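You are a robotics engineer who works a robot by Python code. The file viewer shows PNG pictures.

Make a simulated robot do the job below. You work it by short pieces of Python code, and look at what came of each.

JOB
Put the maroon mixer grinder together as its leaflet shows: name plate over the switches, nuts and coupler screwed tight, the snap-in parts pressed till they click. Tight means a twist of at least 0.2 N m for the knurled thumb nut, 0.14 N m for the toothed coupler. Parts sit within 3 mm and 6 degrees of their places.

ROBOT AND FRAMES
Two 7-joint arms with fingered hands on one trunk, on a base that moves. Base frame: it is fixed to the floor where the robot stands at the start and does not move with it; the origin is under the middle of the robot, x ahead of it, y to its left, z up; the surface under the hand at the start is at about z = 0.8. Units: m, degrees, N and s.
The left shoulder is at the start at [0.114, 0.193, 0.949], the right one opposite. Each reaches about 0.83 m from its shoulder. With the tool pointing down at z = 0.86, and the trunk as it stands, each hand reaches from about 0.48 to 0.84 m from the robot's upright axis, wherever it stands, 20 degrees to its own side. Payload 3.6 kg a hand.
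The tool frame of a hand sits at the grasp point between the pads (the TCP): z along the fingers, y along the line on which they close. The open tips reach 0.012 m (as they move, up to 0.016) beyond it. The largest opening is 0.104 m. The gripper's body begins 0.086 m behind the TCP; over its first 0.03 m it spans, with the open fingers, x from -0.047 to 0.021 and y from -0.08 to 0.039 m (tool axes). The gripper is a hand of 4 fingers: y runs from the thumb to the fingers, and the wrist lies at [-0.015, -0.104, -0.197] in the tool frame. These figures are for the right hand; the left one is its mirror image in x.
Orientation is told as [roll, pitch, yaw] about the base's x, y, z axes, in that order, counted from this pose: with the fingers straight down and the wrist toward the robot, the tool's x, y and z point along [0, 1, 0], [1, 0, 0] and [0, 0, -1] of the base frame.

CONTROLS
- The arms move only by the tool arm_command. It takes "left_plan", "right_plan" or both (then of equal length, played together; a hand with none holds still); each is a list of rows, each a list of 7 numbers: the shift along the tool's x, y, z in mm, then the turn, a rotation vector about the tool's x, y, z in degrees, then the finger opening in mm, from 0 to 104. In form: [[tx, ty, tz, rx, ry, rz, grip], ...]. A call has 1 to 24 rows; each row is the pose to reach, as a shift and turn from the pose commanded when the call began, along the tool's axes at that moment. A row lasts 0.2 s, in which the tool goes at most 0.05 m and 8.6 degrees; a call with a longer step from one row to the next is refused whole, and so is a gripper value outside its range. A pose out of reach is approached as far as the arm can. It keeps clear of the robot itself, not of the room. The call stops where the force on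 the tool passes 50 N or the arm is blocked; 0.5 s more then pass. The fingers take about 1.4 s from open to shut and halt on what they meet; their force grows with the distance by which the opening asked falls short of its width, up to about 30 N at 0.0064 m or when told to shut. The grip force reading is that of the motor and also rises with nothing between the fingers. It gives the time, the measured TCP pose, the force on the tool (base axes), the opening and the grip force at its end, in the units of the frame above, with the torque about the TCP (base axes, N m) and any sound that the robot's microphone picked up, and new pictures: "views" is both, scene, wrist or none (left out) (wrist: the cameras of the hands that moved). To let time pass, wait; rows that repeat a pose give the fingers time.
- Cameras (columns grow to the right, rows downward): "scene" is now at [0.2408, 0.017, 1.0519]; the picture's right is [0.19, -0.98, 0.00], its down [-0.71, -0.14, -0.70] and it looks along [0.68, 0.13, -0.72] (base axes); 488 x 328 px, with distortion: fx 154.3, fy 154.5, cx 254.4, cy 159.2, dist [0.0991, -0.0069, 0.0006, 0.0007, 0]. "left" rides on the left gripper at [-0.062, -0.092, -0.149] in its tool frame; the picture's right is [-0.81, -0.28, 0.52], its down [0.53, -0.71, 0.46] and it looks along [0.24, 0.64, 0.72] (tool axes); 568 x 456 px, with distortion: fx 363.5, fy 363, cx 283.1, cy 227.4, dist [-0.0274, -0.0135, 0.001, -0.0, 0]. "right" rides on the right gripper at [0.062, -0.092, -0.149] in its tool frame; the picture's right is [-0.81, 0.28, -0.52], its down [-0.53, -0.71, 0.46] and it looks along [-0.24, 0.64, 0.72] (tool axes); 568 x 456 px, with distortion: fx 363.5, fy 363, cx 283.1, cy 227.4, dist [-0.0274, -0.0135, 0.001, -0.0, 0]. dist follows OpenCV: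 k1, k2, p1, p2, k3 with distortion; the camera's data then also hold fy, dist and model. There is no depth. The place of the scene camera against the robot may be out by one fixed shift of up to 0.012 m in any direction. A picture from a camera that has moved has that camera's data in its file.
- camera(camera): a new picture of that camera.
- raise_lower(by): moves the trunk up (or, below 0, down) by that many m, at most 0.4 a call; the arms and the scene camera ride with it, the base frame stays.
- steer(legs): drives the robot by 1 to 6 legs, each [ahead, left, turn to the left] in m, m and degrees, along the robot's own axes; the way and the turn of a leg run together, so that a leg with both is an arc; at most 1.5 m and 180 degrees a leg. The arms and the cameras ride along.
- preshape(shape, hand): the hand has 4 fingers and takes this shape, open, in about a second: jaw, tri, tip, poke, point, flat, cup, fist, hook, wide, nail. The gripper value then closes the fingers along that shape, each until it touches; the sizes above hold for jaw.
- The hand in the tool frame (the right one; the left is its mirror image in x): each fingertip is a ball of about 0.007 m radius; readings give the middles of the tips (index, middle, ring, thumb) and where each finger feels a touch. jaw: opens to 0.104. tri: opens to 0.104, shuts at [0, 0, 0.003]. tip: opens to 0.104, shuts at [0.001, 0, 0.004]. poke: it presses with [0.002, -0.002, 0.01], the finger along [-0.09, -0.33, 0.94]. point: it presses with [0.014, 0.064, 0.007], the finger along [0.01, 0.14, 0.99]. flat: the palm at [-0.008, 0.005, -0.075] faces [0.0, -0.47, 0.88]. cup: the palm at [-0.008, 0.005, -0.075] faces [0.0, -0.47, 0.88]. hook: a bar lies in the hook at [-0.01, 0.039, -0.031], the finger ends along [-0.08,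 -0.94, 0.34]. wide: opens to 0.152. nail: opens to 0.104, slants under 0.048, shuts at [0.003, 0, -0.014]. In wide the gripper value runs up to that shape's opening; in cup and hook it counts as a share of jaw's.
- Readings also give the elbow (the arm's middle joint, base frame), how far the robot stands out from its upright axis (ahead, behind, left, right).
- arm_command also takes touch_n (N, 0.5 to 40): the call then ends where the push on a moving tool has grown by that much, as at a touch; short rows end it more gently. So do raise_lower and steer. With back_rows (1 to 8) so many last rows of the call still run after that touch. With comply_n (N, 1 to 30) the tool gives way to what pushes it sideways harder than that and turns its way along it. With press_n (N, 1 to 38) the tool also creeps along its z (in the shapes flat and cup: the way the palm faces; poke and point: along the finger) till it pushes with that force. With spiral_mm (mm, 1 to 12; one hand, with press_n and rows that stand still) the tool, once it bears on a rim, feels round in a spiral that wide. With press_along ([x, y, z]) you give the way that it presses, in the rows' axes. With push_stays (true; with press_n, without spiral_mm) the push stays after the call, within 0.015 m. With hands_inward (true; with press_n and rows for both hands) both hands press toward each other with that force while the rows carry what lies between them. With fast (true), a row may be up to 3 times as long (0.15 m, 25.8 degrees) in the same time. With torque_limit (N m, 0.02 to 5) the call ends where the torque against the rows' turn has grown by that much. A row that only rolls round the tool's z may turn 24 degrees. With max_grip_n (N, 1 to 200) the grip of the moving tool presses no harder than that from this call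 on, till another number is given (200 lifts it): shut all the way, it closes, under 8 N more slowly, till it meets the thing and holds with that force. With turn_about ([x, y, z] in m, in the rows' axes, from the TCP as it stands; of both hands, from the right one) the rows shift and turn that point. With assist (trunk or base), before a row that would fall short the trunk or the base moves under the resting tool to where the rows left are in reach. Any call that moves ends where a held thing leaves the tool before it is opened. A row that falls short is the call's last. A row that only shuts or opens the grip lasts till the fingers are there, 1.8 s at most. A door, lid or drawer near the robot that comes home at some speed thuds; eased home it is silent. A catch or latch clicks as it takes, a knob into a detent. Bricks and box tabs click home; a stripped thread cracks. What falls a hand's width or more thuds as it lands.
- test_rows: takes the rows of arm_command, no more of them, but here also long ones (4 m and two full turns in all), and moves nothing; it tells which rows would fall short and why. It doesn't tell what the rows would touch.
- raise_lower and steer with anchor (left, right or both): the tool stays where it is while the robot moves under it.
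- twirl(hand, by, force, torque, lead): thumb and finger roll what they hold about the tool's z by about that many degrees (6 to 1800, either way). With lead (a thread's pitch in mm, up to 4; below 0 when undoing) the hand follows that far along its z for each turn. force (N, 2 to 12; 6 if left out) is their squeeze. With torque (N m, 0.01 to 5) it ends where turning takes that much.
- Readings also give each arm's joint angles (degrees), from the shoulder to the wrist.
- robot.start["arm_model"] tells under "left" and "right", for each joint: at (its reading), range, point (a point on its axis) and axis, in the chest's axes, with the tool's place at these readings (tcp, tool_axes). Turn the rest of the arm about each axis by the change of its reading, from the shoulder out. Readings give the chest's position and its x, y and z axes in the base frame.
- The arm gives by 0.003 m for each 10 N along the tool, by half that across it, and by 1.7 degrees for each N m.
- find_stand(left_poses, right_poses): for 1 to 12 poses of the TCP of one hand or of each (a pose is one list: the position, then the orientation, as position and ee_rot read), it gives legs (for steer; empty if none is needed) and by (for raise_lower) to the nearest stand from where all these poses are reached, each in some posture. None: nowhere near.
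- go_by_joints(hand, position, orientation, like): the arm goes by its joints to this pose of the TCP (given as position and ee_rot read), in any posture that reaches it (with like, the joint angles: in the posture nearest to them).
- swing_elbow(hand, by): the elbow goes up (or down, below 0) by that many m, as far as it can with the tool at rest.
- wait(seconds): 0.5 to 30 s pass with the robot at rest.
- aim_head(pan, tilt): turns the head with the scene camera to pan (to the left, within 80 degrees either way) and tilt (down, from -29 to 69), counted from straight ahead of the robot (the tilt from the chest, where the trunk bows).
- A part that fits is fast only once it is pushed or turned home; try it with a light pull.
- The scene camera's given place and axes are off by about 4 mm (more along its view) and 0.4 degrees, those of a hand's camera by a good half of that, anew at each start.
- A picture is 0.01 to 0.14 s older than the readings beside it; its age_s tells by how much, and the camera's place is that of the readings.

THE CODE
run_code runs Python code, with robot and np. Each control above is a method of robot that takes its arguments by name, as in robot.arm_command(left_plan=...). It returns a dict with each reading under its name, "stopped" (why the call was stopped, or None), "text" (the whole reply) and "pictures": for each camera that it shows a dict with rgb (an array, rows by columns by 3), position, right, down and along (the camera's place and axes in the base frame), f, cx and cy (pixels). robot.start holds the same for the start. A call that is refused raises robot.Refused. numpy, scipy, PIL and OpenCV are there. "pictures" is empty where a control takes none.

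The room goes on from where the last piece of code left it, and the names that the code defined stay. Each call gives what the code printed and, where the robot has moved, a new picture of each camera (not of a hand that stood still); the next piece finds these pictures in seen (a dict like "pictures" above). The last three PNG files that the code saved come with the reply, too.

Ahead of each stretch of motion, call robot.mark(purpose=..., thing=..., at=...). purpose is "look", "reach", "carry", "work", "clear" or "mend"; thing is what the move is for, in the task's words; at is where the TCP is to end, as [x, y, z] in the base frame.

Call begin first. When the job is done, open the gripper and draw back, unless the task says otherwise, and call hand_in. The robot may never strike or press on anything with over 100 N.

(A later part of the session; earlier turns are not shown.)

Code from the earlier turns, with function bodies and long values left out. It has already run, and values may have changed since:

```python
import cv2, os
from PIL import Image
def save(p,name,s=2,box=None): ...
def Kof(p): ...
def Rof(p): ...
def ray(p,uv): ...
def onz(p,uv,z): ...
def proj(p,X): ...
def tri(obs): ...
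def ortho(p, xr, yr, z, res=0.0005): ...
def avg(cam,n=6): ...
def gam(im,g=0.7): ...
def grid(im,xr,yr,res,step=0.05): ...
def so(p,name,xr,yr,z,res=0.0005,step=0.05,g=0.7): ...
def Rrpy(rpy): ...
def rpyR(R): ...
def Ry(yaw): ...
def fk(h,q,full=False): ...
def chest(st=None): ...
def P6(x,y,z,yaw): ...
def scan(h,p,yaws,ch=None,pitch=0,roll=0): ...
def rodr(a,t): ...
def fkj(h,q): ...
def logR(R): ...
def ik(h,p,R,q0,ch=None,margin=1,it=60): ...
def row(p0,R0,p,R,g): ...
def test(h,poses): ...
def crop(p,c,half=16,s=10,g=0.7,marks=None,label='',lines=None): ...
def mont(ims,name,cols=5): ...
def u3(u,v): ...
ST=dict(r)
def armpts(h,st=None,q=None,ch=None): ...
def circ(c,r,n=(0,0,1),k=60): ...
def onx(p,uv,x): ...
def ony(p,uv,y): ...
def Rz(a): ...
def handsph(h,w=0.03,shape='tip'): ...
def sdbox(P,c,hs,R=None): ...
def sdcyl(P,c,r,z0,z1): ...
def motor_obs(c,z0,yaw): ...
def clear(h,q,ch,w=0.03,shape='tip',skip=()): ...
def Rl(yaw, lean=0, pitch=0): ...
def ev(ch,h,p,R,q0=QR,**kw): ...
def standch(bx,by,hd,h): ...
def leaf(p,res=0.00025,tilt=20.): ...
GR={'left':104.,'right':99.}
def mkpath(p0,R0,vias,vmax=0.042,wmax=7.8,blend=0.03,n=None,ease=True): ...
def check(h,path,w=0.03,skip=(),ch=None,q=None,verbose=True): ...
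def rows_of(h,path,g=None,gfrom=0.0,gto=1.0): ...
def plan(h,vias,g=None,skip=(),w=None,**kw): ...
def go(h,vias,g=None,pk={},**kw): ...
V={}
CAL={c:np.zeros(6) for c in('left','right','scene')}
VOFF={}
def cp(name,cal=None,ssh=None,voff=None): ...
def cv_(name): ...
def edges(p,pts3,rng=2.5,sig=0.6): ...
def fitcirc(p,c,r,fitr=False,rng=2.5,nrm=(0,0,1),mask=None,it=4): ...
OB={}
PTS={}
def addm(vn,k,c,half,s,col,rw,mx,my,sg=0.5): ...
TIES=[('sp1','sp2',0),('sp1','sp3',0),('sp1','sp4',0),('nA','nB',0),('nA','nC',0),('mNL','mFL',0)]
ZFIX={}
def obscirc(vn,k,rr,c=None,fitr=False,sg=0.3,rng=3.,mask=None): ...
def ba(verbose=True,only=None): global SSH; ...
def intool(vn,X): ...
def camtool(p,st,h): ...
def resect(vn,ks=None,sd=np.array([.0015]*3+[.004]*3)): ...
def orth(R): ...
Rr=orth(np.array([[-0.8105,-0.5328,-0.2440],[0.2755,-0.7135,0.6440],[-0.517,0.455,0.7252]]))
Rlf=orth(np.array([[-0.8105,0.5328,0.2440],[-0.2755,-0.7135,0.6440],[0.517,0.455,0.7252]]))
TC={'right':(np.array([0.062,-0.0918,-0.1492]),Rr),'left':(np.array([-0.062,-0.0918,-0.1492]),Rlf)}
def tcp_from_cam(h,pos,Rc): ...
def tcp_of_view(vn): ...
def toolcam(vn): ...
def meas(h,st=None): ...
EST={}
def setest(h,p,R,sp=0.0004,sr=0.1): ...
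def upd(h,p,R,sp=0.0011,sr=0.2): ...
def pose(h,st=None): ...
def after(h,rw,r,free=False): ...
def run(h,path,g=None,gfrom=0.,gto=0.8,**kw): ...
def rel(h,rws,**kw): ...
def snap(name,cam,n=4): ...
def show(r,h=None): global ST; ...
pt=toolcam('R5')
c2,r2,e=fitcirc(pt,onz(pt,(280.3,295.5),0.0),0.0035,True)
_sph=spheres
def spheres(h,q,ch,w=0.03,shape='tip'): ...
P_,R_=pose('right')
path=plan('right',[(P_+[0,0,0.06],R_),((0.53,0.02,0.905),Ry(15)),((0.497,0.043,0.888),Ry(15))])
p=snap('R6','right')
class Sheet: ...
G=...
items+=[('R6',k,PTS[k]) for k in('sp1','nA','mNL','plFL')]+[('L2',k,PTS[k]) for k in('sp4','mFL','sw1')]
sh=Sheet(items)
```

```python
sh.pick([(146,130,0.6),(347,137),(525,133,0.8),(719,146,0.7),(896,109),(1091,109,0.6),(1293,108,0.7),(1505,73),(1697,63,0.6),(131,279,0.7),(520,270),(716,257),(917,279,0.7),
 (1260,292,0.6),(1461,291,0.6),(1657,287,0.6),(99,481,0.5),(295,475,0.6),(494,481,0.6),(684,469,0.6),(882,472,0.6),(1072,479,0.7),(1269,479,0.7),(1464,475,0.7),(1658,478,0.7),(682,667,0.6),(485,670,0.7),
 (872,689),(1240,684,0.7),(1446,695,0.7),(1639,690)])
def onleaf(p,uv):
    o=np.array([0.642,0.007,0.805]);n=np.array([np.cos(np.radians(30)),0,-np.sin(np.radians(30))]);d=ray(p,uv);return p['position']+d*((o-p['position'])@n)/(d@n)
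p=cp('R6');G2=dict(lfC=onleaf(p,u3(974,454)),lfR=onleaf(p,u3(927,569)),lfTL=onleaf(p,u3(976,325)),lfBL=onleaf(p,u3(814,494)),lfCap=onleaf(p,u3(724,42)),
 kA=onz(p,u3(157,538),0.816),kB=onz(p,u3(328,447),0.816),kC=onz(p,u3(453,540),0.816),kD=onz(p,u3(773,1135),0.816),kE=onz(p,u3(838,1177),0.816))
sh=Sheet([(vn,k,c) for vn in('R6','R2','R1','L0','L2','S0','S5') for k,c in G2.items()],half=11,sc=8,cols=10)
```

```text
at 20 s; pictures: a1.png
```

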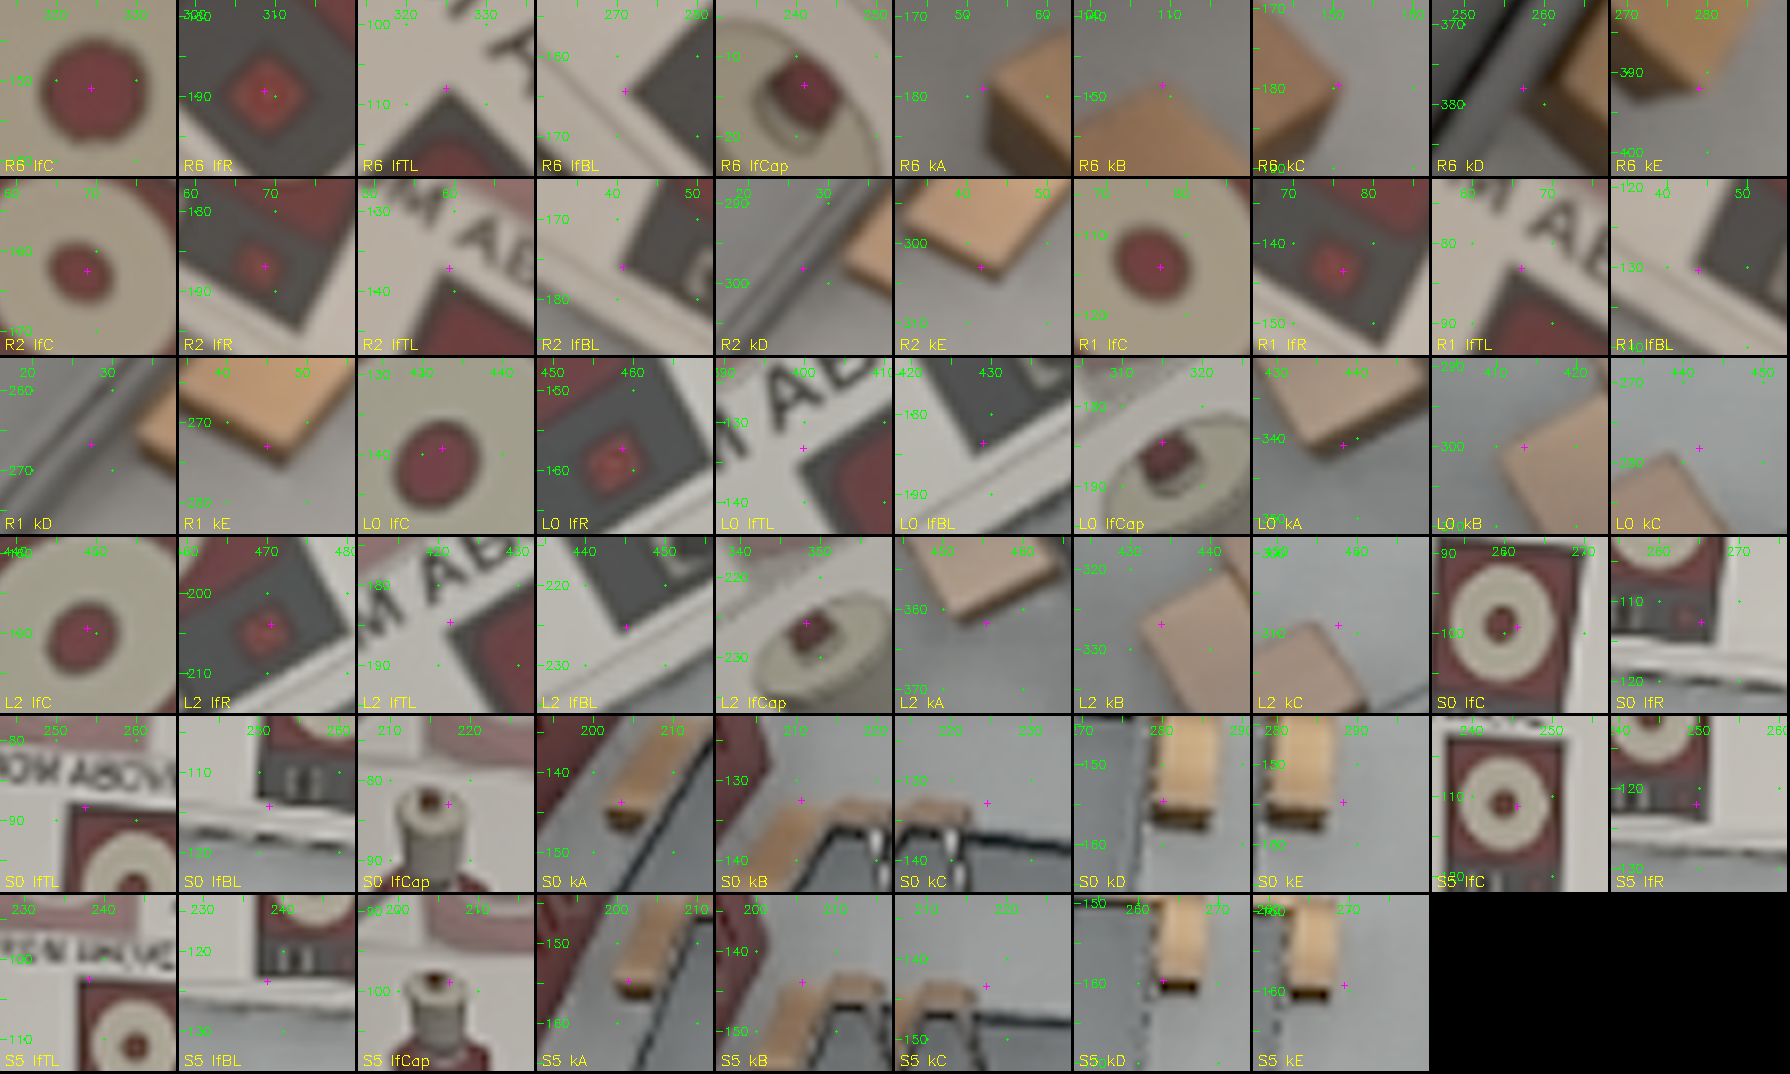

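```python
sh.pick([(94,92,.3),(268,96),(447,89),(627,91),(984,83,.5),(1165,86,.6),(1340,91,.5),(1552,72,.6),(1703,89,.6),
(81,274,.3),(260,268),(441,272),(620,265),(842,256,.5),(996,273,.5),(1153,265,.3),(1336,268),(1516,265),(1693,266),
(134,432,.5),(283,453,.5),(437,464,.3),(617,463),(796,466),(974,457),(1316,449,.5),(1495,453,.6),(1669,451,.5),
(83,638,.3),(266,635),(445,635),(621,631),(960,618,.5),(1137,621,.6),(1316,620,.5),(1503,624,.3),
(67,803,.5),(256,801,.5),(1150,811,.6),(1327,815,.6),(1504,804,.3),(79,980,.5),(256,976,.5),(1157,981,.6),(1330,989,.6)])
TIES+=[('tFR','tFL',0),('tFR','tNL',0),('tFR','tNR',0),('bFR','bFL',0),('bFR','bNL',0),('bFR','bNR',0),('kA','kB',0),('kA','kC',0),('kA','kD',0),('kA','kE',0)]
VSD=np.array([.0009]*3+[.003]*3)
ba()
for a,b in (('tFR','tFL'),('tFL','tNL'),('tNL','tNR'),('tNR','tFR')): print(a,b,(PTS[a]-PTS[b])*1000)
```

```text
left [-0.26 -0.81 -2.96] [0.09 0.07 0.04] sd [1.6 1.6 1.8] [0.17 0.19 0.17]
right [-0.07 -0.88  0.17] [-0.13  0.02 -0.  ] sd [1.5 1.5 1.5] [0.14 0.14 0.15]
scene [ 1.18 -0.85 -0.03] [-0.47  0.23 -0.19] sd [3.5 3.2 3.3] [0.27 0.27 0.22]
ssh [ 1.8752 -1.5325  4.4538]
L0 rms 0.23 [ 0.1 -0.1  0.1] [-0.06 -0.04 -0.03] []
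L2 rms 0.15 [-0.1 -0.   0.2] [ 0.03  0.02 -0.03] []
R1 rms 0.17 [ 0.1 -0.3 -0.1] [-0.07 -0.    0.01] []
R2 rms 0.21 [-0.2 -0.   0.1] [ 0.05  0.08 -0.11] []
R3 rms 0.27 [-0.1  0.3 -0.6] [-0.05  0.02  0.01] [('mNL', array([1.1, 0.1]))]
R4 rms 0.24 [ 0.5 -0.3  0.3] [-0.01  0.09  0.02] []
R5 rms 0.03 [-0.4  1.2  0.6] [ 0.08 -0.   -0.04] []
R6 rms 0.35 [ 0.1 -0.6 -0.2] [-0.03 -0.15  0.06] [('kE', array([-0.9,  0.6]))]
S0 rms 0.27 [ 0.3 -0.1  0.1] [-0.02  0.06 -0.04] []
S3 rms 0.26 [-0.1  0.2 -0.1] [-0.    0.    0.05] []
S5 rms 0.21 [-0.1 -0.1 -0. ] [-0.03  0.01 -0.  ] []
bFL [0.4954 0.1378 0.8164]~1.9; bFR [0.4963 0.0403 0.8164]~1.9; bNL [0.3988 0.1382 0.8164]~2.4; bNR [0.3995 0.0404 0.8164]~2.5; kA [0.4934 0.1875 0.8139]~1.9; kB [0.5386 0.1879 0.8139]~1.9; kC [0.5442 0.1528 0.8139]~1.9; kD [0.4937 0.0054 0.8139]~1.8; kE [ 0.4935 -0.011   0.8139]~1.8; lfBL [0.6446 0.1043 0.8179]~2.0; lfC [0.6649 0.0782 0.8547]~2.0; lfR [0.6478 0.0637 0.8253]~2.0; lfS [0.8315 0.0028 0.8055]~2.9; lfTL [0.6782 0.1041 0.8766]~2.0; mFL [ 0.8561 -0.051   0.8057]~2.5; mNL [ 0.5657 -0.0562  0.8057]~1.8; nA [ 0.6313 -0.0921  0.822 ]~2.0; nB [ 0.5903 -0.2245  0.822 ]~2.1; nC [ 0.7435 -0.2836  0.822 ]~2.6; plFL [ 0.5284 -0.089   0.8078]~1.8; sp1 [ 0.5846 -0.0739  0.8189]~1.8; sp2 [ 0.6334 -0.1362  0.8189]~1.9; sp3 [ 0.6669 -0.2626  0.8189]~2.1; sp4 [ 0.8347 -0.1264  0.8189]~2.3; sw1 [ 0.659  -0.0842  0.8285]~2.4; swS [ 0.6815 -0.0944  0.8398]~2.4; tFL [0.4961 0.1377 0.8467]~1.8; tFR [0.4965 0.0403 0.8467]~1.8; tNL [0.3982 0.1382 0.8467]~1.8; tNR [0.3995 0.0394 0.8467]~2.0
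tFR tFL [  0.343  -97.435   -0.0001]
tFL tNL [97.955  -0.5104 -0.006 ]
tNL tNR [-1.3669 98.8463  0.0071]
tNR tFR [-96.9311  -0.9009  -0.0011]
at 20 s; pictures: none, as the robot has not moved
```

```python
Pv,Rv=tcp_of_view('R6');print(Pv,rpyR(Rv),pose('right')[0])
X=onz(cv_('R6'),OB[('R6','tFR')][0],PTS['tFR'][2]);print(X,Rv.T@(X-Pv)*1000)
pt=toolcam('R6');zt=0.0003
c2,r2,e=fitcirc(pt,onz(pt,(280.3,295.5),zt),0.0035,False);print('hole in tool',c2*1000,e,proj(pt,c2))
setest('right',Pv,Rv,0.0002,0.05)
def place_target(h,local,X,R):
    # TCP position that puts the tool-frame point local at X
    return np.array(X)-R@np.array(local)
hb=c2+[0,0,0.0125]   # bottom of the hole
Xs=(X+PTS['tFR'])/2
R_=pose('right')[1]
T1=place_target('right',hb,Xs+[0,0,0.004],R_);print(T1)
r=go('right',[(T1,R_)],pk=dict(vmax=0.015))
r=go('right',[(T1-[0,0,0.013],R_)],pk=dict(vmax=0.0025,ease=False),touch_n=2)
p=snap('R7','right')
Image.fromarray(crop(p,(270,305),(60,50),8,0.5)).save('a1.png')
```

```text
[0.4966 0.043  0.8873] [-0.19   -0.0093 15.0832] [0.4961 0.0436 0.8873]
[0.4966 0.0404 0.8467] [-2.3721 -0.7033 40.6668]
hole in tool [0.1078 1.7201 0.3   ] 0.21450772207939958 [280.3334 295.9793]
[0.4949 0.0399 0.8635]
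t 21.4 right [0.495, 0.0405, 0.8646] [-0.1, 0.4, 15.0] F [0.8, 0.2, -0.5] T [-0.02, 0.01, 0.01] w 0.0153 gf 7.7 q [118, 23, -81, 117, -129, 90, -104] el [ 0.38 -0.28  1.02]
  >> right_touch: [[0.0008, 0.0095, 0.0038], -, -, [0.0012, -0.0079, 0.0029]]
   est [0.4949 0.0399 0.8635] [-0.18  0.03 15.08]
STOP: stopped in row 5 (right hand): the force on the tool changed by as much as was asked; the commanded pose now lies on the row's line, as far along as the tool got
t 23.0 right [0.4948, 0.0388, 0.8558] [-0.1, 0.3, 15.1] F [0.4, -0.7, 0.0] T [-0.01, -0.01, 0.0] w 0.0154 gf 8.4 q [118, 23, -82, 117, -130, 89, -104] el [ 0.38 -0.29  1.02]
  >> right_touch: [[-0.0001, 0.011, 0.0039], -, -, [0.0001, -0.0078, 0.0028]]
   est [0.4949 0.0398 0.8558] [-0.18  0.02 15.08]
at 23 s; pictures: scene, right, a1.png
```

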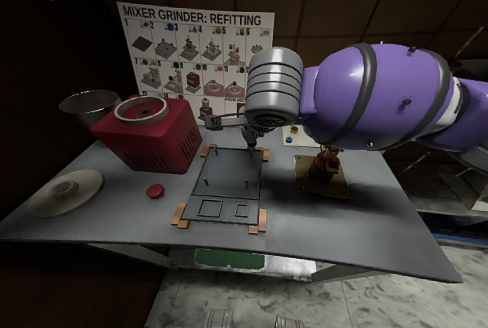

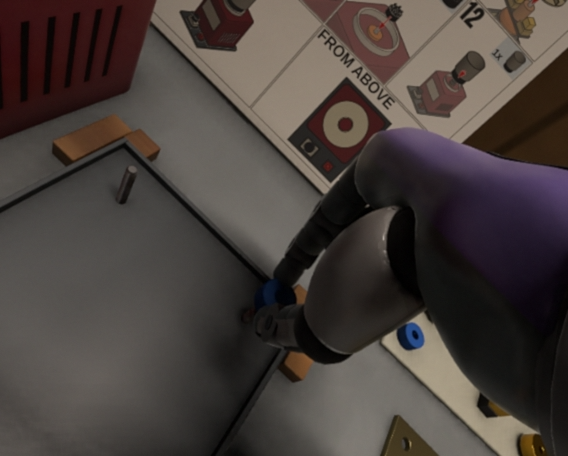

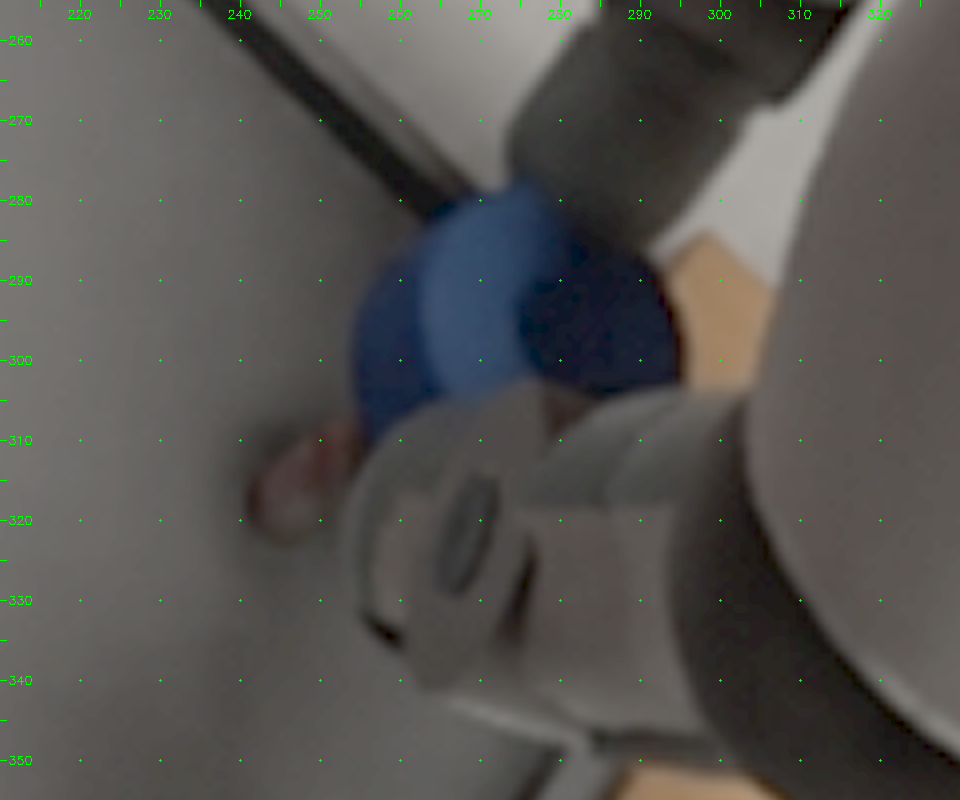

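```python
r=rel('right',[[0,0,z,0,0,0,0] for z in (2,4,6,8,10,13,16)],touch_n=3)
p=snap('R8','right')
Image.fromarray(crop(p,(270,305),(60,50),8,0.5)).save('a1.png')
```

```text
t 24.9 right [0.494, 0.0407, 0.8395] [-0.1, 0.3, 15.1] F [-0.5, -0.9, 0.4] T [-0.01, 0.02, 0.04] w 0.0159 gf 7.9 q [116, 23, -84, 117, -132, 88, -104] el [ 0.38 -0.29  1.01]
  >> right_touch: [[0.0008, 0.0102, 0.0047], -, -, [0.0005, -0.0091, 0.0035]]
   est [0.4949 0.0399 0.8396] [-0.17  0.08 15.09]
at 25 s; pictures: scene, right, a1.png
```

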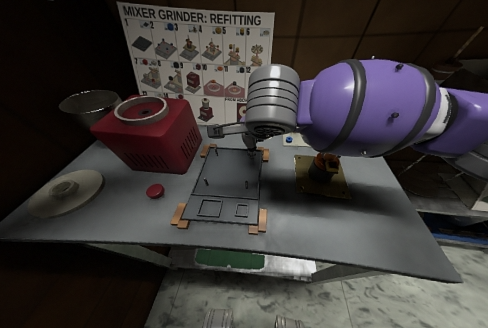

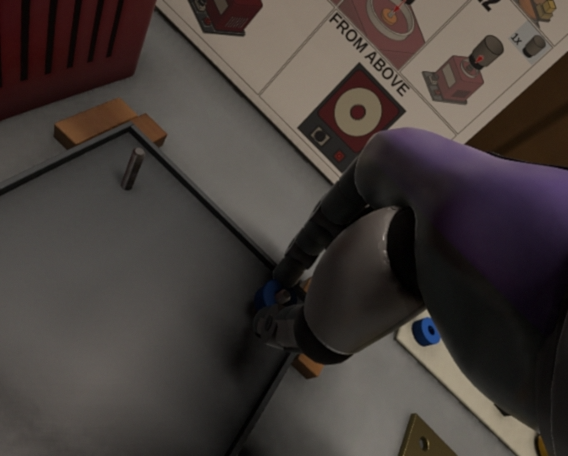

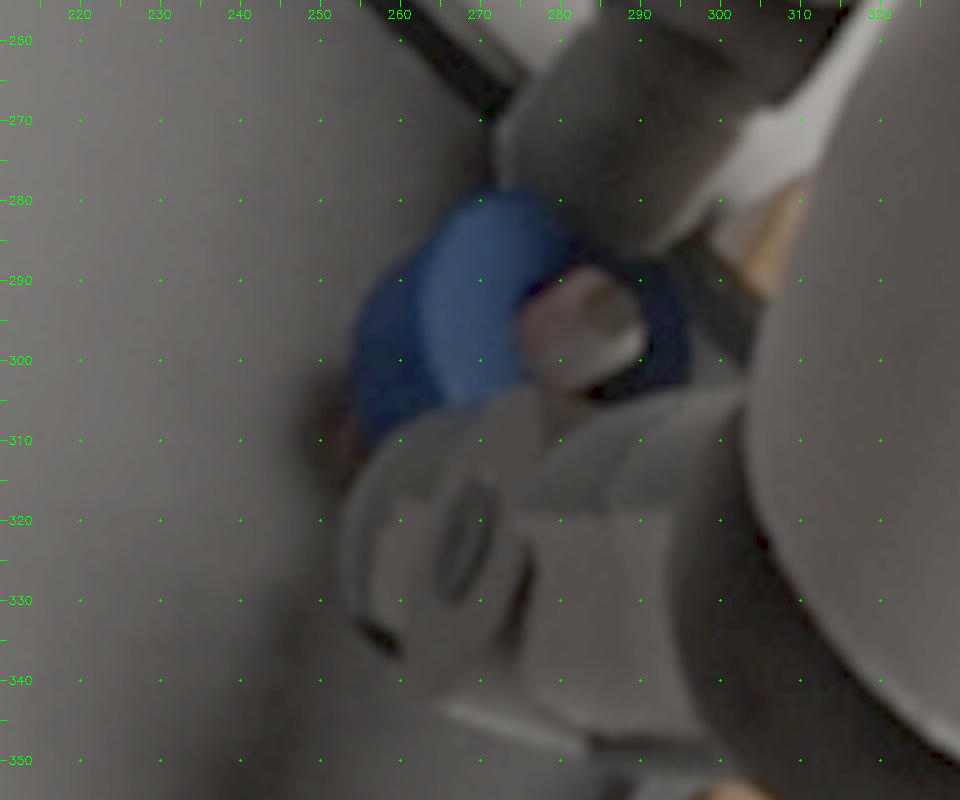

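```python
r=rel('right',[[0,0,z,0,0,0,0] for z in (4,8,11,13,15,17,19)],touch_n=3)
print(pose('right')[0])
P_,R_=pose('right')
chk=mkpath(P_,R_,[(P_+[0,0,0.055],R_),((0.58,-0.04,0.91),Ry(25)),((0.5846,-0.0739,0.86),Ry(35))]);check('right',chk)
for yw in (0,20,35,45): check('right',mkpath(np.array((0.5846,-0.0739,0.86)),Ry(yw),[((0.5846,-0.0739,0.818),Ry(yw))]),q=check('right',chk,verbose=False)[1])
```

```text
STOP: stopped in row 7 (right hand): the force on the tool changed by as much as was asked; the commanded pose now lies on the row's line, as far along as the tool got
t 26.8 right [0.4958, 0.0394, 0.8261] [-0.1, 0.3, 15.1] F [-0.5, 0.7, 1.0] T [0.0, 0.03, 0.0] w 0.0159 gf 8.5 q [115, 23, -85, 117, -134, 87, -103] el [ 0.38 -0.29  1.  ]
  >> right_touch: [[0.0008, 0.0096, 0.0037], -, -, [0.0007, -0.0093, 0.0033]]
   est [0.4949 0.0398 0.8261] [-0.15  0.12 15.08]
[0.4949 0.0398 0.8261]
check right 8 rows; unreach [] clear [(0.048, 'motor', 'row0', 's19'), (0.08, 'leaflet', 'row7', 's1'), (0.134, 'housing', 'row0', 's11')] q [ 115.   42.  -76.  103. -112.   65. -153.]
check right 3 rows; unreach [] clear [(0.012, 'motor', 'row2', 's20'), (0.076, 'leaflet', 'row2', 's1'), (0.208, 'housing', 'row2', 's11')] q [ 113.   35.  -81.  107. -134.   82. -108.]
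check right 3 rows; unreach [] clear [(0.018, 'motor', 'row2', 's21'), (0.068, 'leaflet', 'row2', 's1'), (0.201, 'side', 'row2', 's19')] q [ 112.   40.  -80.  106. -126.   68. -131.]
check right 3 rows; unreach [] clear [(0.025, 'motor', 'row2', 's21'), (0.065, 'leaflet', 'row2', 's1'), (0.19, 'side', 'row2', 's19')] q [ 111.   42.  -78.  103. -116.   61. -152.]
check right 3 rows; unreach [] clear [(0.033, 'motor', 'row2', 's21'), (0.065, 'leaflet', 'row2', 's1'), (0.182, 'side', 'row2', 's19')] q [ 111.   42.  -78.   99. -107.   58. -167.]
at 27 s; pictures: scene, right
```

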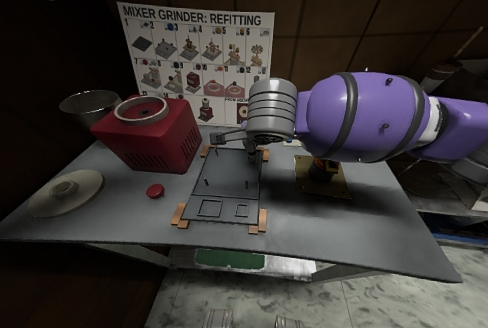

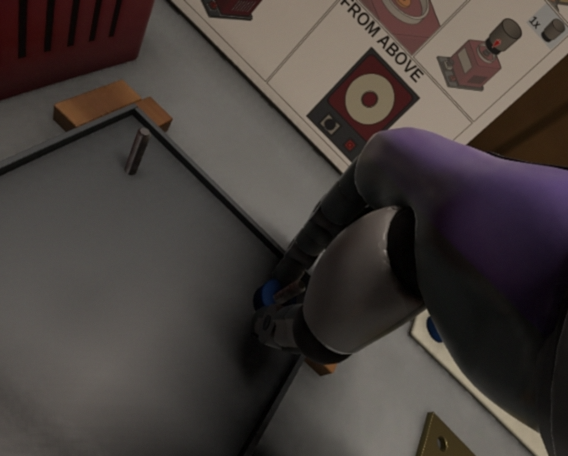

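```python
robot.mark(purpose='clear',thing='blue spacer',at=[0.495,0.04,0.88])
r=rel('right',[[0,0,-0.5,0,0,0,28]])
robot.mark(purpose='reach',thing='blue spacer',at=[0.585,-0.074,0.819])
P_,R_=pose('right')
path=mkpath(P_,R_,[(P_+[0,0,0.06],R_),((0.575,-0.06,0.895),Ry(30)),((0.584,-0.0745,0.848),Ry(33))]);check('right',path)
r=run('right',path,g=33,gfrom=0.3)
p=snap('R9','right')
ims=[obscirc('R9','sp1',.01,fitr=True,rng=5),obscirc('R9','nA',.0125,fitr=True,rng=5)];mont(ims,'a1.png')
```

```text
t 28.3 right [0.4953, 0.0397, 0.8266] [0.0, 0.3, 15.1] F [-1.4, -0.3, 0.6] T [0.01, 0.01, 0.03] w 0.0245 gf 0.2 q [115, 23, -85, 117, -134, 87, -103] el [ 0.39 -0.29  1.  ]
  >> right_touch: [[-0.004, 0.0261, 0.0071], -, -, -]
   est [0.495  0.0398 0.8266] [-0.13  0.14 15.09]
check right 8 rows; unreach [] clear [(0.045, 'motor', 'row7', 's6'), (0.077, 'leaflet', 'row7', 's1'), (0.134, 'housing', 'row0', 's11')] q [ 115.   42.  -77.  104. -114.   65. -149.]
t 30.4 right [0.5843, -0.0751, 0.8463] [-0.1, 0.2, 33.1] F [-0.2, -0.2, 0.0] T [0.01, -0.02, -0.01] w 0.0303 gf 0.1 q [114, 42, -77, 104, -115, 65, -150] el [ 0.34 -0.38  1.01]
   est [ 0.5841 -0.0747  0.8473] [-0.03  0.07 33.03]
at 30 s; pictures: scene, right, a1.png
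```

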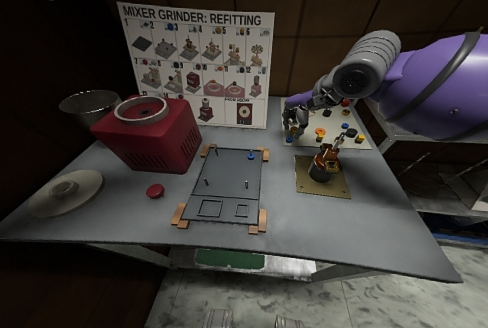

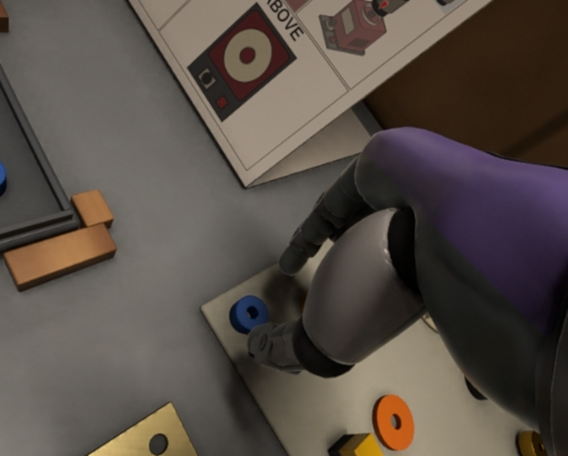

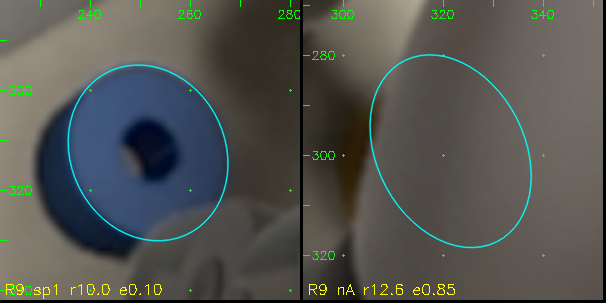

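```python
del OB[('R9','nA')]
X=onz(cp('R9'),OB[('R9','sp1')][0],0.8187);print(X,PTS['sp1'])
R_=Ry(33)
T=X-R_@np.array([0.0007,0.001,0]);T[2]=0.8192
r=go('right',[(T,R_)],pk=dict(vmax=0.018))
r=rel('right',[[0,0,0,0,0,0,0]],max_grip_n=8)
p=snap('R10','right')
def held(vn,zt,r,guess=(0,0.001),fitr=False,rng=3):
    pt=toolcam(vn);c2,r2,e=fitcirc(pt,np.r_[guess,zt],r,fitr,rng=rng);print('in tool',(c2*1000).round(2),'r %.2f e %.2f'%(r2*1000,e));return c2
zt=pose('right')[0][2]-0.8187
c2=held('R10',zt,0.0035,(0.0007,0.001));pt=toolcam('R10')
Image.fromarray(crop(pt,(275,300),(40,35),8,0.5,lines=[proj(pt,circ(c2,0.0035)),proj(pt,circ(c2,0.01))])).save('a1.png')
P_,R_=pose('right')
path=plan('right',[(P_+[0,0,0.06],R_),((0.52,0.08,0.90),Ry(28)),((0.495,0.137,0.887),Ry(25))])
check('right',[((0.495,0.137,0.826),Ry(25))],q=check('right',path,verbose=False)[1])
```

```text
[ 0.584  -0.073   0.8187] [ 0.5846 -0.0739  0.8189]
t 31.5 right [0.5829, -0.0749, 0.8205] [0.0, 0.1, 33.0] F [-1.7, -0.5, 0.3] T [-0.02, 0.0, -0.01] w 0.0305 gf 0.1 q [111, 42, -78, 103, -118, 62, -149] el [ 0.34 -0.38  1.  ]
   est [ 0.5834 -0.0743  0.8195] [-0.    0.02 33.  ]
t 33.0 right [0.583, -0.0744, 0.8207] [0.0, 0.1, 33.0] F [-0.9, 0.1, 1.4] T [-0.02, 0.02, -0.02] w 0.0118 gf 7.9 q [111, 42, -78, 103, -118, 62, -149] el [ 0.34 -0.38  1.  ]
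  >> right_touch: [[0.0013, 0.0087, 0.0039], -, -, [-0.0003, -0.0109, 0.0066]]
   est [ 0.5833 -0.0743  0.8198] [-0.    0.04 33.  ]
in tool [ 0.9  -1.41  1.38] r 3.50 e 0.20
check right 9 rows; unreach [] clear [(0.04, 'motor', 'row0', 's9'), (0.049, 'housing', 'row8', 's2'), (0.073, 'leaflet', 'row0', 's1')] q [ 122.    8.  -81.  103. -126.   86. -111.]
every row is in reach
check right 1 rows; unreach [] clear [(0.041, 'motor', 'row0', 's17'), (0.043, 'housing', 'row0', 's2'), (0.115, 'leaflet', 'row0', 's13')] q [ 116.    8.  -86.  103. -133.   81. -109.]
at 33 s; pictures: scene, right, a1.png
```

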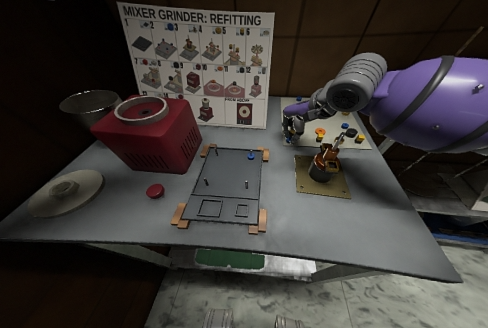

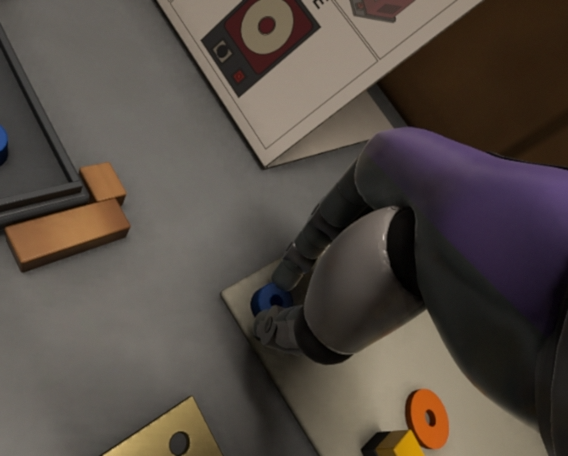

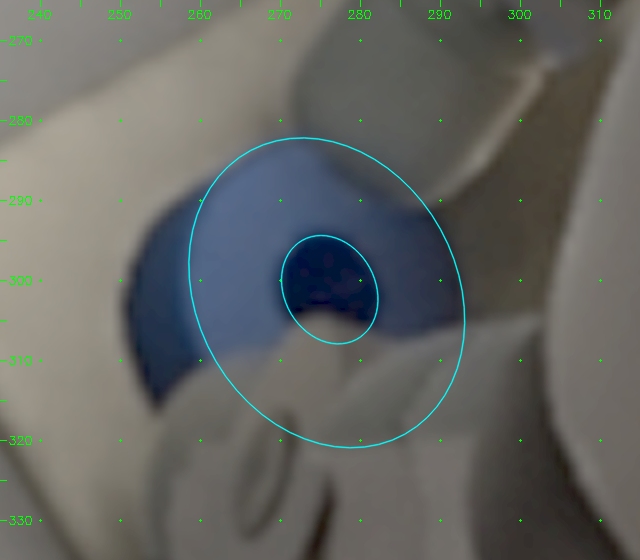

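```python
robot.mark(purpose='carry',thing='blue spacer',at=[0.495,0.138,0.826])
r=rel('right',[[0,0,-4,0,0,0,0],[0,0,-10,0,0,0,0]])
print(r['right_fingertips'])
p=snap('R11','right')
c2=held('R11',zt,0.0035,c2[:2]);pt=toolcam('R11')
Image.fromarray(crop(pt,(275,300),(40,35),8,0.5,lines=[proj(pt,circ(c2,0.0035)),proj(pt,circ(c2,0.01)),proj(pt,circ(c2+[0,0,0.0125],0.01))])).save('a1.png')
```

```text
t 33.8 right [0.5831, -0.0744, 0.83] [0.0, 0.1, 33.0] F [0.2, 0.0, 1.0] T [-0.01, 0.04, -0.03] w 0.0095 gf 7.9 q [112, 42, -78, 104, -117, 63, -149] el [ 0.34 -0.38  1.01]
  >> right_touch: [[0.0008, 0.0026, 0.005], -, -, [-0.0023, -0.0122, 0.0106]]
   est [ 0.5835 -0.0743  0.8301] [-0.01  0.04 33.  ]
[[0.0014, 0.0092, 0.0035], [-0.0076, -0.0014, -0.0574], [-0.0248, -0.0055, -0.0664], [0.0006, -0.0124, 0.0021]]
in tool [ 0.32 -1.16  1.38] r 3.50 e 0.95
at 34 s; pictures: scene, right, a1.png
```

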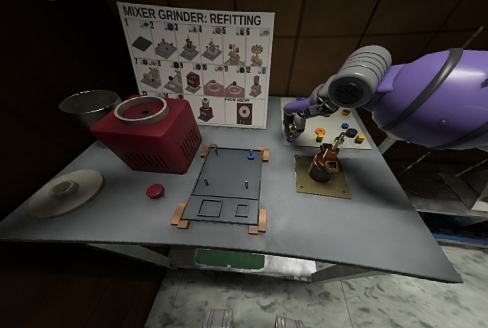

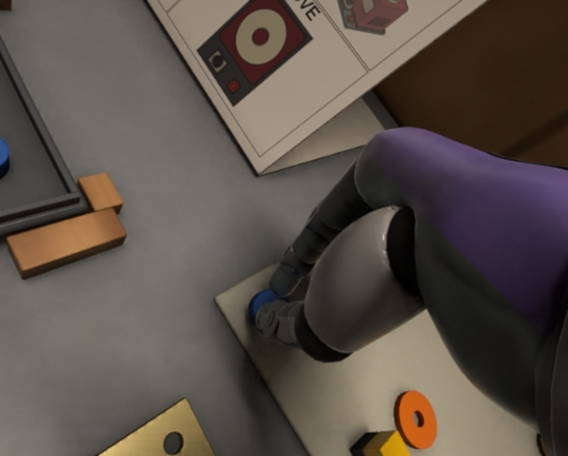

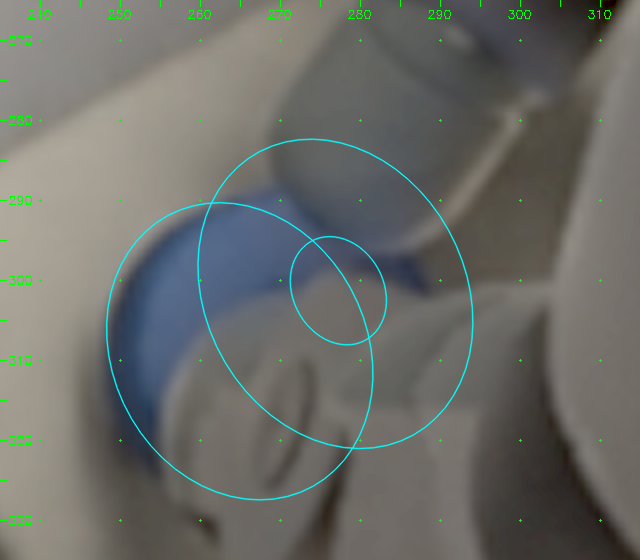

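```python
robot.mark(purpose='mend',thing='blue spacer',at=[0.583,-0.075,0.817])
r=rel('right',[[0,0,4,0,0,0,0],[0,0,7,0,0,0,8],[0,0,7,0,0,0,33],[0,0,7,0,0,0,33]])
p=snap('R12','right')
c2,r2,e=fitcirc(p,(0.582,-0.075,0.8187),0.01,False,rng=6);print(c2,e)
Image.fromarray(crop(p,(275,300),(40,35),8,0.5,lines=[proj(p,circ(c2,0.0035)),proj(p,circ(c2,0.01))])).save('a1.png')
```

```text
t 35.7 right [0.5817, -0.0732, 0.8232] [0.0, 0.1, 33.0] F [1.0, 0.4, 0.0] T [0.0, 0.0, 0.0] w 0.0333 gf 0.0 q [112, 42, -78, 103, -117, 63, -149] el [ 0.34 -0.38  1.  ]
   est [ 0.5833 -0.074   0.823 ] [-0.01  0.05 33.  ]
[ 0.5807 -0.0756  0.8187] 1.2276703875309833
at 36 s; pictures: scene, right, a1.png
```

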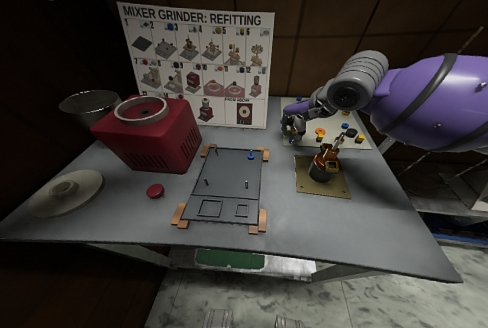

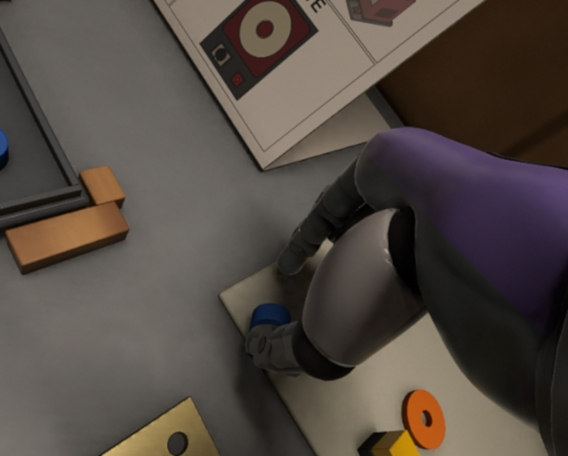

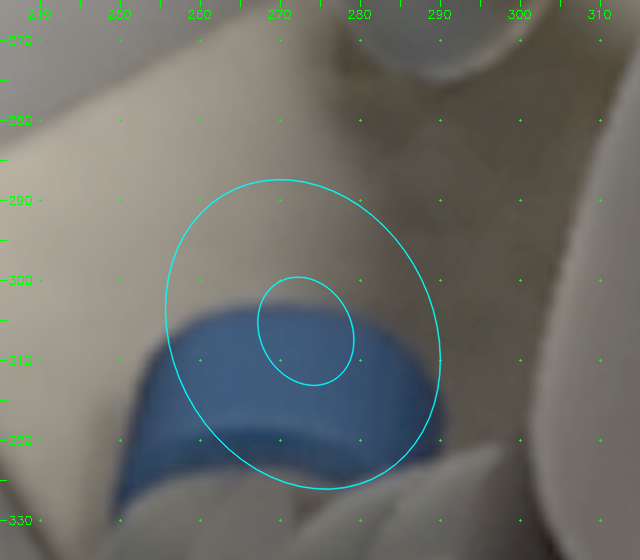

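```python
pt=toolcam('R12');zt=pose('right')[0][2]-0.8263
print(onz(pt,(274,303),zt)*1000,onz(pt,(271,319),zt)*1000,r['right_fingertips'])
s=snap('S8','scene');l=snap('L3','left')
L=[proj(pt,circ((0.0005,y,zt+0.01),0.01,(0,1,0))) for y in(-0.0165,-0.0045)]
mont([crop(pt,(275,315),(40,35),8,0.5,lines=L),crop(s,proj(s,(0.58,-0.075,0.82)),(20,17),16,0.6)],'a1.png')
```

```text
[ 3.5096 -5.6217 -3.133 ] [  2.3108 -13.8287  -3.133 ] [[-0.0003, 0.0236, 0.0038], [-0.0091, -0.0045, -0.0481], [-0.0253, -0.006, -0.0559], [-0.0001, -0.0252, 0.0033]]
at 36 s; pictures: a1.png
```

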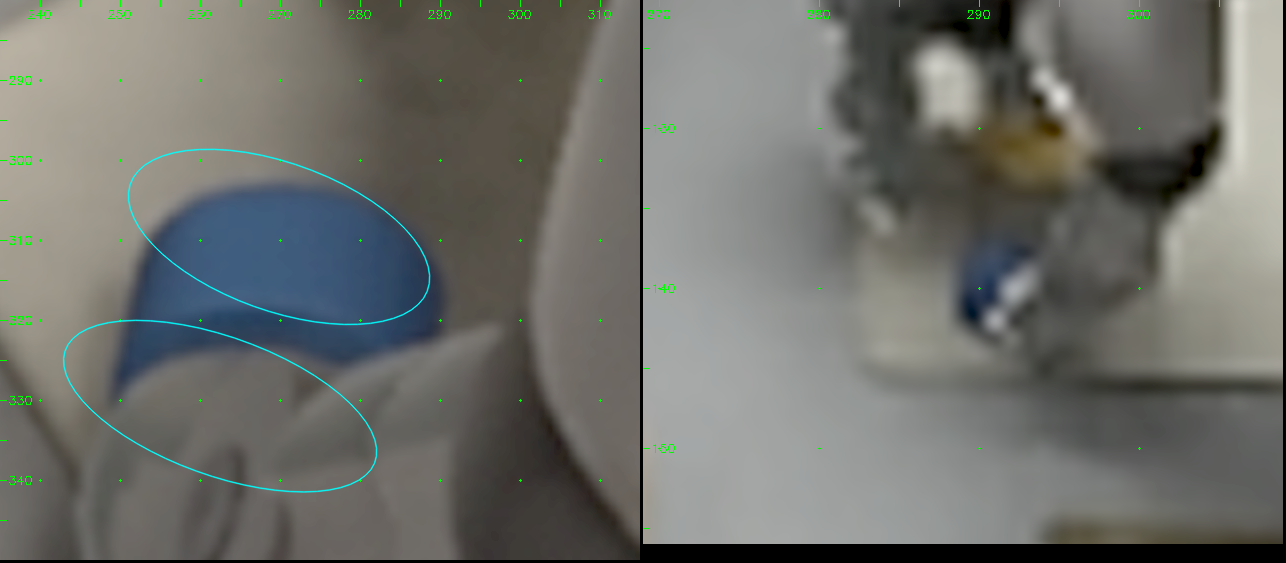

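```python
ZFIX.pop('mNL',None)
r=rel('right',[[1,0,-4,0,0,0,33],[2,1,-7,0,0,0,33],[2,5,-7,0,0,0,33],[2,9,-7,0,0,0,33],[2,13,-7.5,0,0,0,33],[2,14,-10,0,0,0,33],[2,8,-14,0,0,0,33],[2,3,-14,0,0,0,33]])
p=snap('R13','right')
c2,r2,e=fitcirc(p,pose('right')[0]*[1,1,0]+[0,0,0.8187],0.01,False,rng=6);print(c2,e)
Image.fromarray(crop(p,(270,305),(50,40),8,0.5,lines=[proj(p,circ(c2,0.0035)),proj(p,circ(c2,0.01))])).save('a1.png')
```

```text
t 37.9 right [0.5845, -0.0707, 0.8365] [0.0, 0.0, 33.0] F [-0.1, 0.4, -0.5] T [-0.01, -0.01, 0.0] w 0.033 gf 0.1 q [113, 41, -77, 103, -116, 64, -149] el [ 0.34 -0.38  1.01]
   est [ 0.5848 -0.0708  0.8371] [-0.02  0.04 33.  ]
[ 0.5849 -0.0685  0.8187] 1.192356017439703
at 38 s; pictures: scene, right, a1.png
```

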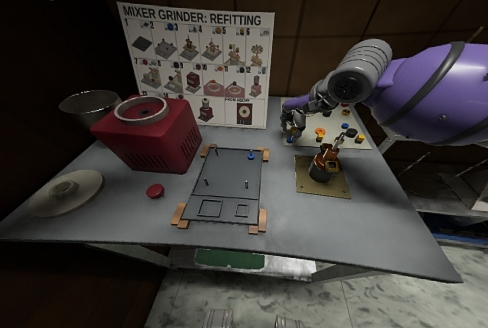

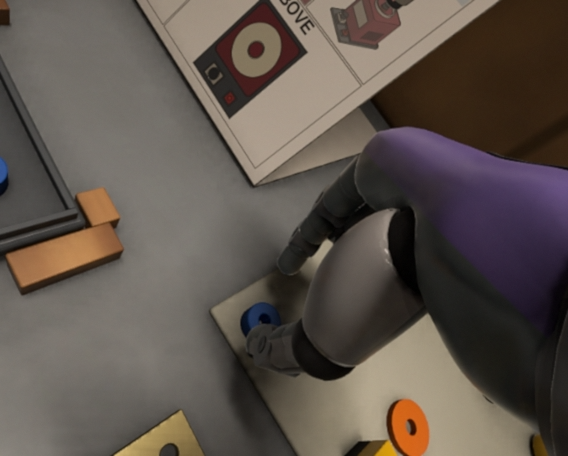

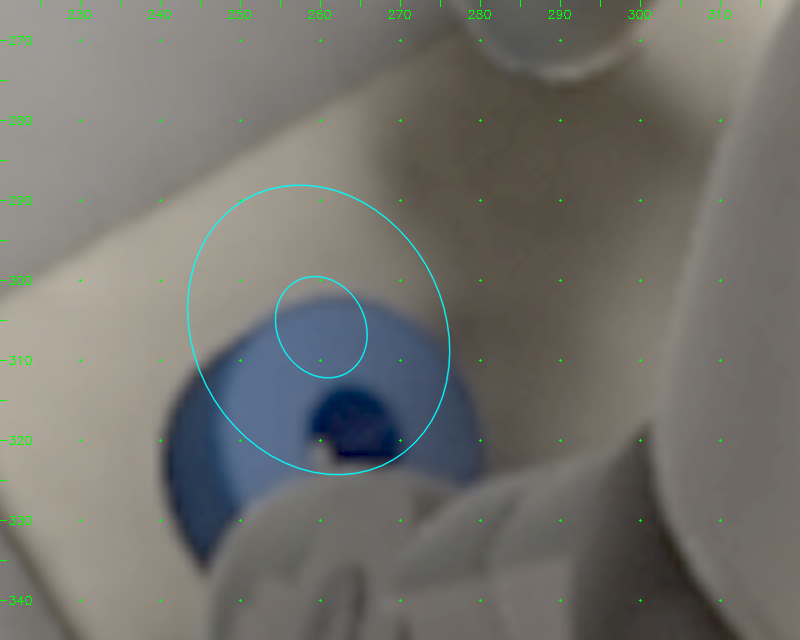

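```python
c2,r2,e=fitcirc(p,onz(p,(264.2,319),0.8187),0.01,False,rng=2);print(c2,e)
def pinch(h,X,R,zc,local=(0.0007,0.0005,0),force=8,pre=0.007,touch=2.5):
    # X: top centre of the part; zc: TCP height aimed at
    T=np.array(X,float)-R@np.array(local);T[2]=zc
    go(h,[(T+[0,0,pre],R)],pk=dict(vmax=0.015))
    go(h,[(T,R)],pk=dict(vmax=0.0025,ease=False),touch_n=touch)
    r=rel(h,[[0,0,0,0,0,0,0]],max_grip_n=force);print(r[h+'_fingertips']);return r
robot.mark(purpose='mend',thing='blue spacer',at=[c2[0],c2[1],0.817])
r=pinch('right',c2,Rl(33,0,5),0.8160)
p=snap('R14','right')
def heldw(vn,z,r,guess=None,fitr=False,rng=3):
    # circle lying level at world height z, returned in the tool frame
    p=cp(vn);P_,R_=tcp_of_view(vn);g=np.r_[(P_ if guess is None else guess)[:2],z]
    c2,r2,e=fitcirc(p,g,r,fitr,rng=rng);loc=R_.T@(c2-P_);print('world',c2,'in tool',(loc*1000).round(2),'r %.2f e %.2f'%(r2*1000,e));return c2,loc
c3,loc=heldw('R14',0.8187,0.0035,c2)
Image.fromarray(crop(p,(275,300),(40,35),8,0.5,lines=[proj(p,circ(c3,0.0035)),proj(p,circ(c3,0.01)),proj(p,circ(c3-[0,0,0.0098],0.01))])).save('a1.png')
```

```text
[ 0.5826 -0.076   0.8187] 0.17538006967058417
t 38.8 right [0.5825, -0.0763, 0.8226] [0.0, 4.5, 32.9] F [-1.0, -0.1, 0.6] T [0.02, 0.01, 0.01] w 0.033 gf 0.1 q [113, 39, -78, 100, -113, 66, -152] el [ 0.34 -0.37  1.  ]
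   est [ 0.5825 -0.0768  0.823 ] [-0.    4.94 32.99]
STOP: stopped in row 3 (right hand): the force on the tool changed by as much as was asked; the commanded pose now lies on the row's line, as far along as the tool got
t 40.0 right [0.5821, -0.0761, 0.8201] [0.3, 5.0, 33.0] F [0.1, -0.4, 1.6] T [0.02, 0.0, -0.02] w 0.0334 gf 0.0 q [113, 39, -78, 99, -113, 66, -152] el [ 0.35 -0.36  1.  ]
  >> right_touch: [[0.0029, 0.0262, 0.0128], -, -, -]
   est [ 0.5825 -0.0767  0.8201] [ 0.04  5.   33.  ]
t 41.3 right [0.5822, -0.0763, 0.82] [0.3, 5.1, 33.0] F [-0.2, -0.3, 1.2] T [0.01, 0.0, -0.02] w 0.0145 gf 7.8 q [113, 39, -78, 99, -113, 66, -152] el [ 0.35 -0.36  1.  ]
  >> right_touch: [[0.0011, 0.0061, 0.0043], -, -, [-0.0004, -0.0131, 0.0063]]
   est [ 0.5824 -0.0767  0.8201] [ 0.07  5.01 33.  ]
[[0.0016, 0.0094, 0.0041], [-0.0082, -0.0037, -0.0491], [-0.025, -0.0068, -0.0568], [-0.0001, -0.0177, 0.003]]
world [ 0.5819 -0.0759  0.8187] in tool [ 0.95 -0.12  1.29] r 3.50 e 1.83
at 41 s; pictures: scene, right, a1.png
```

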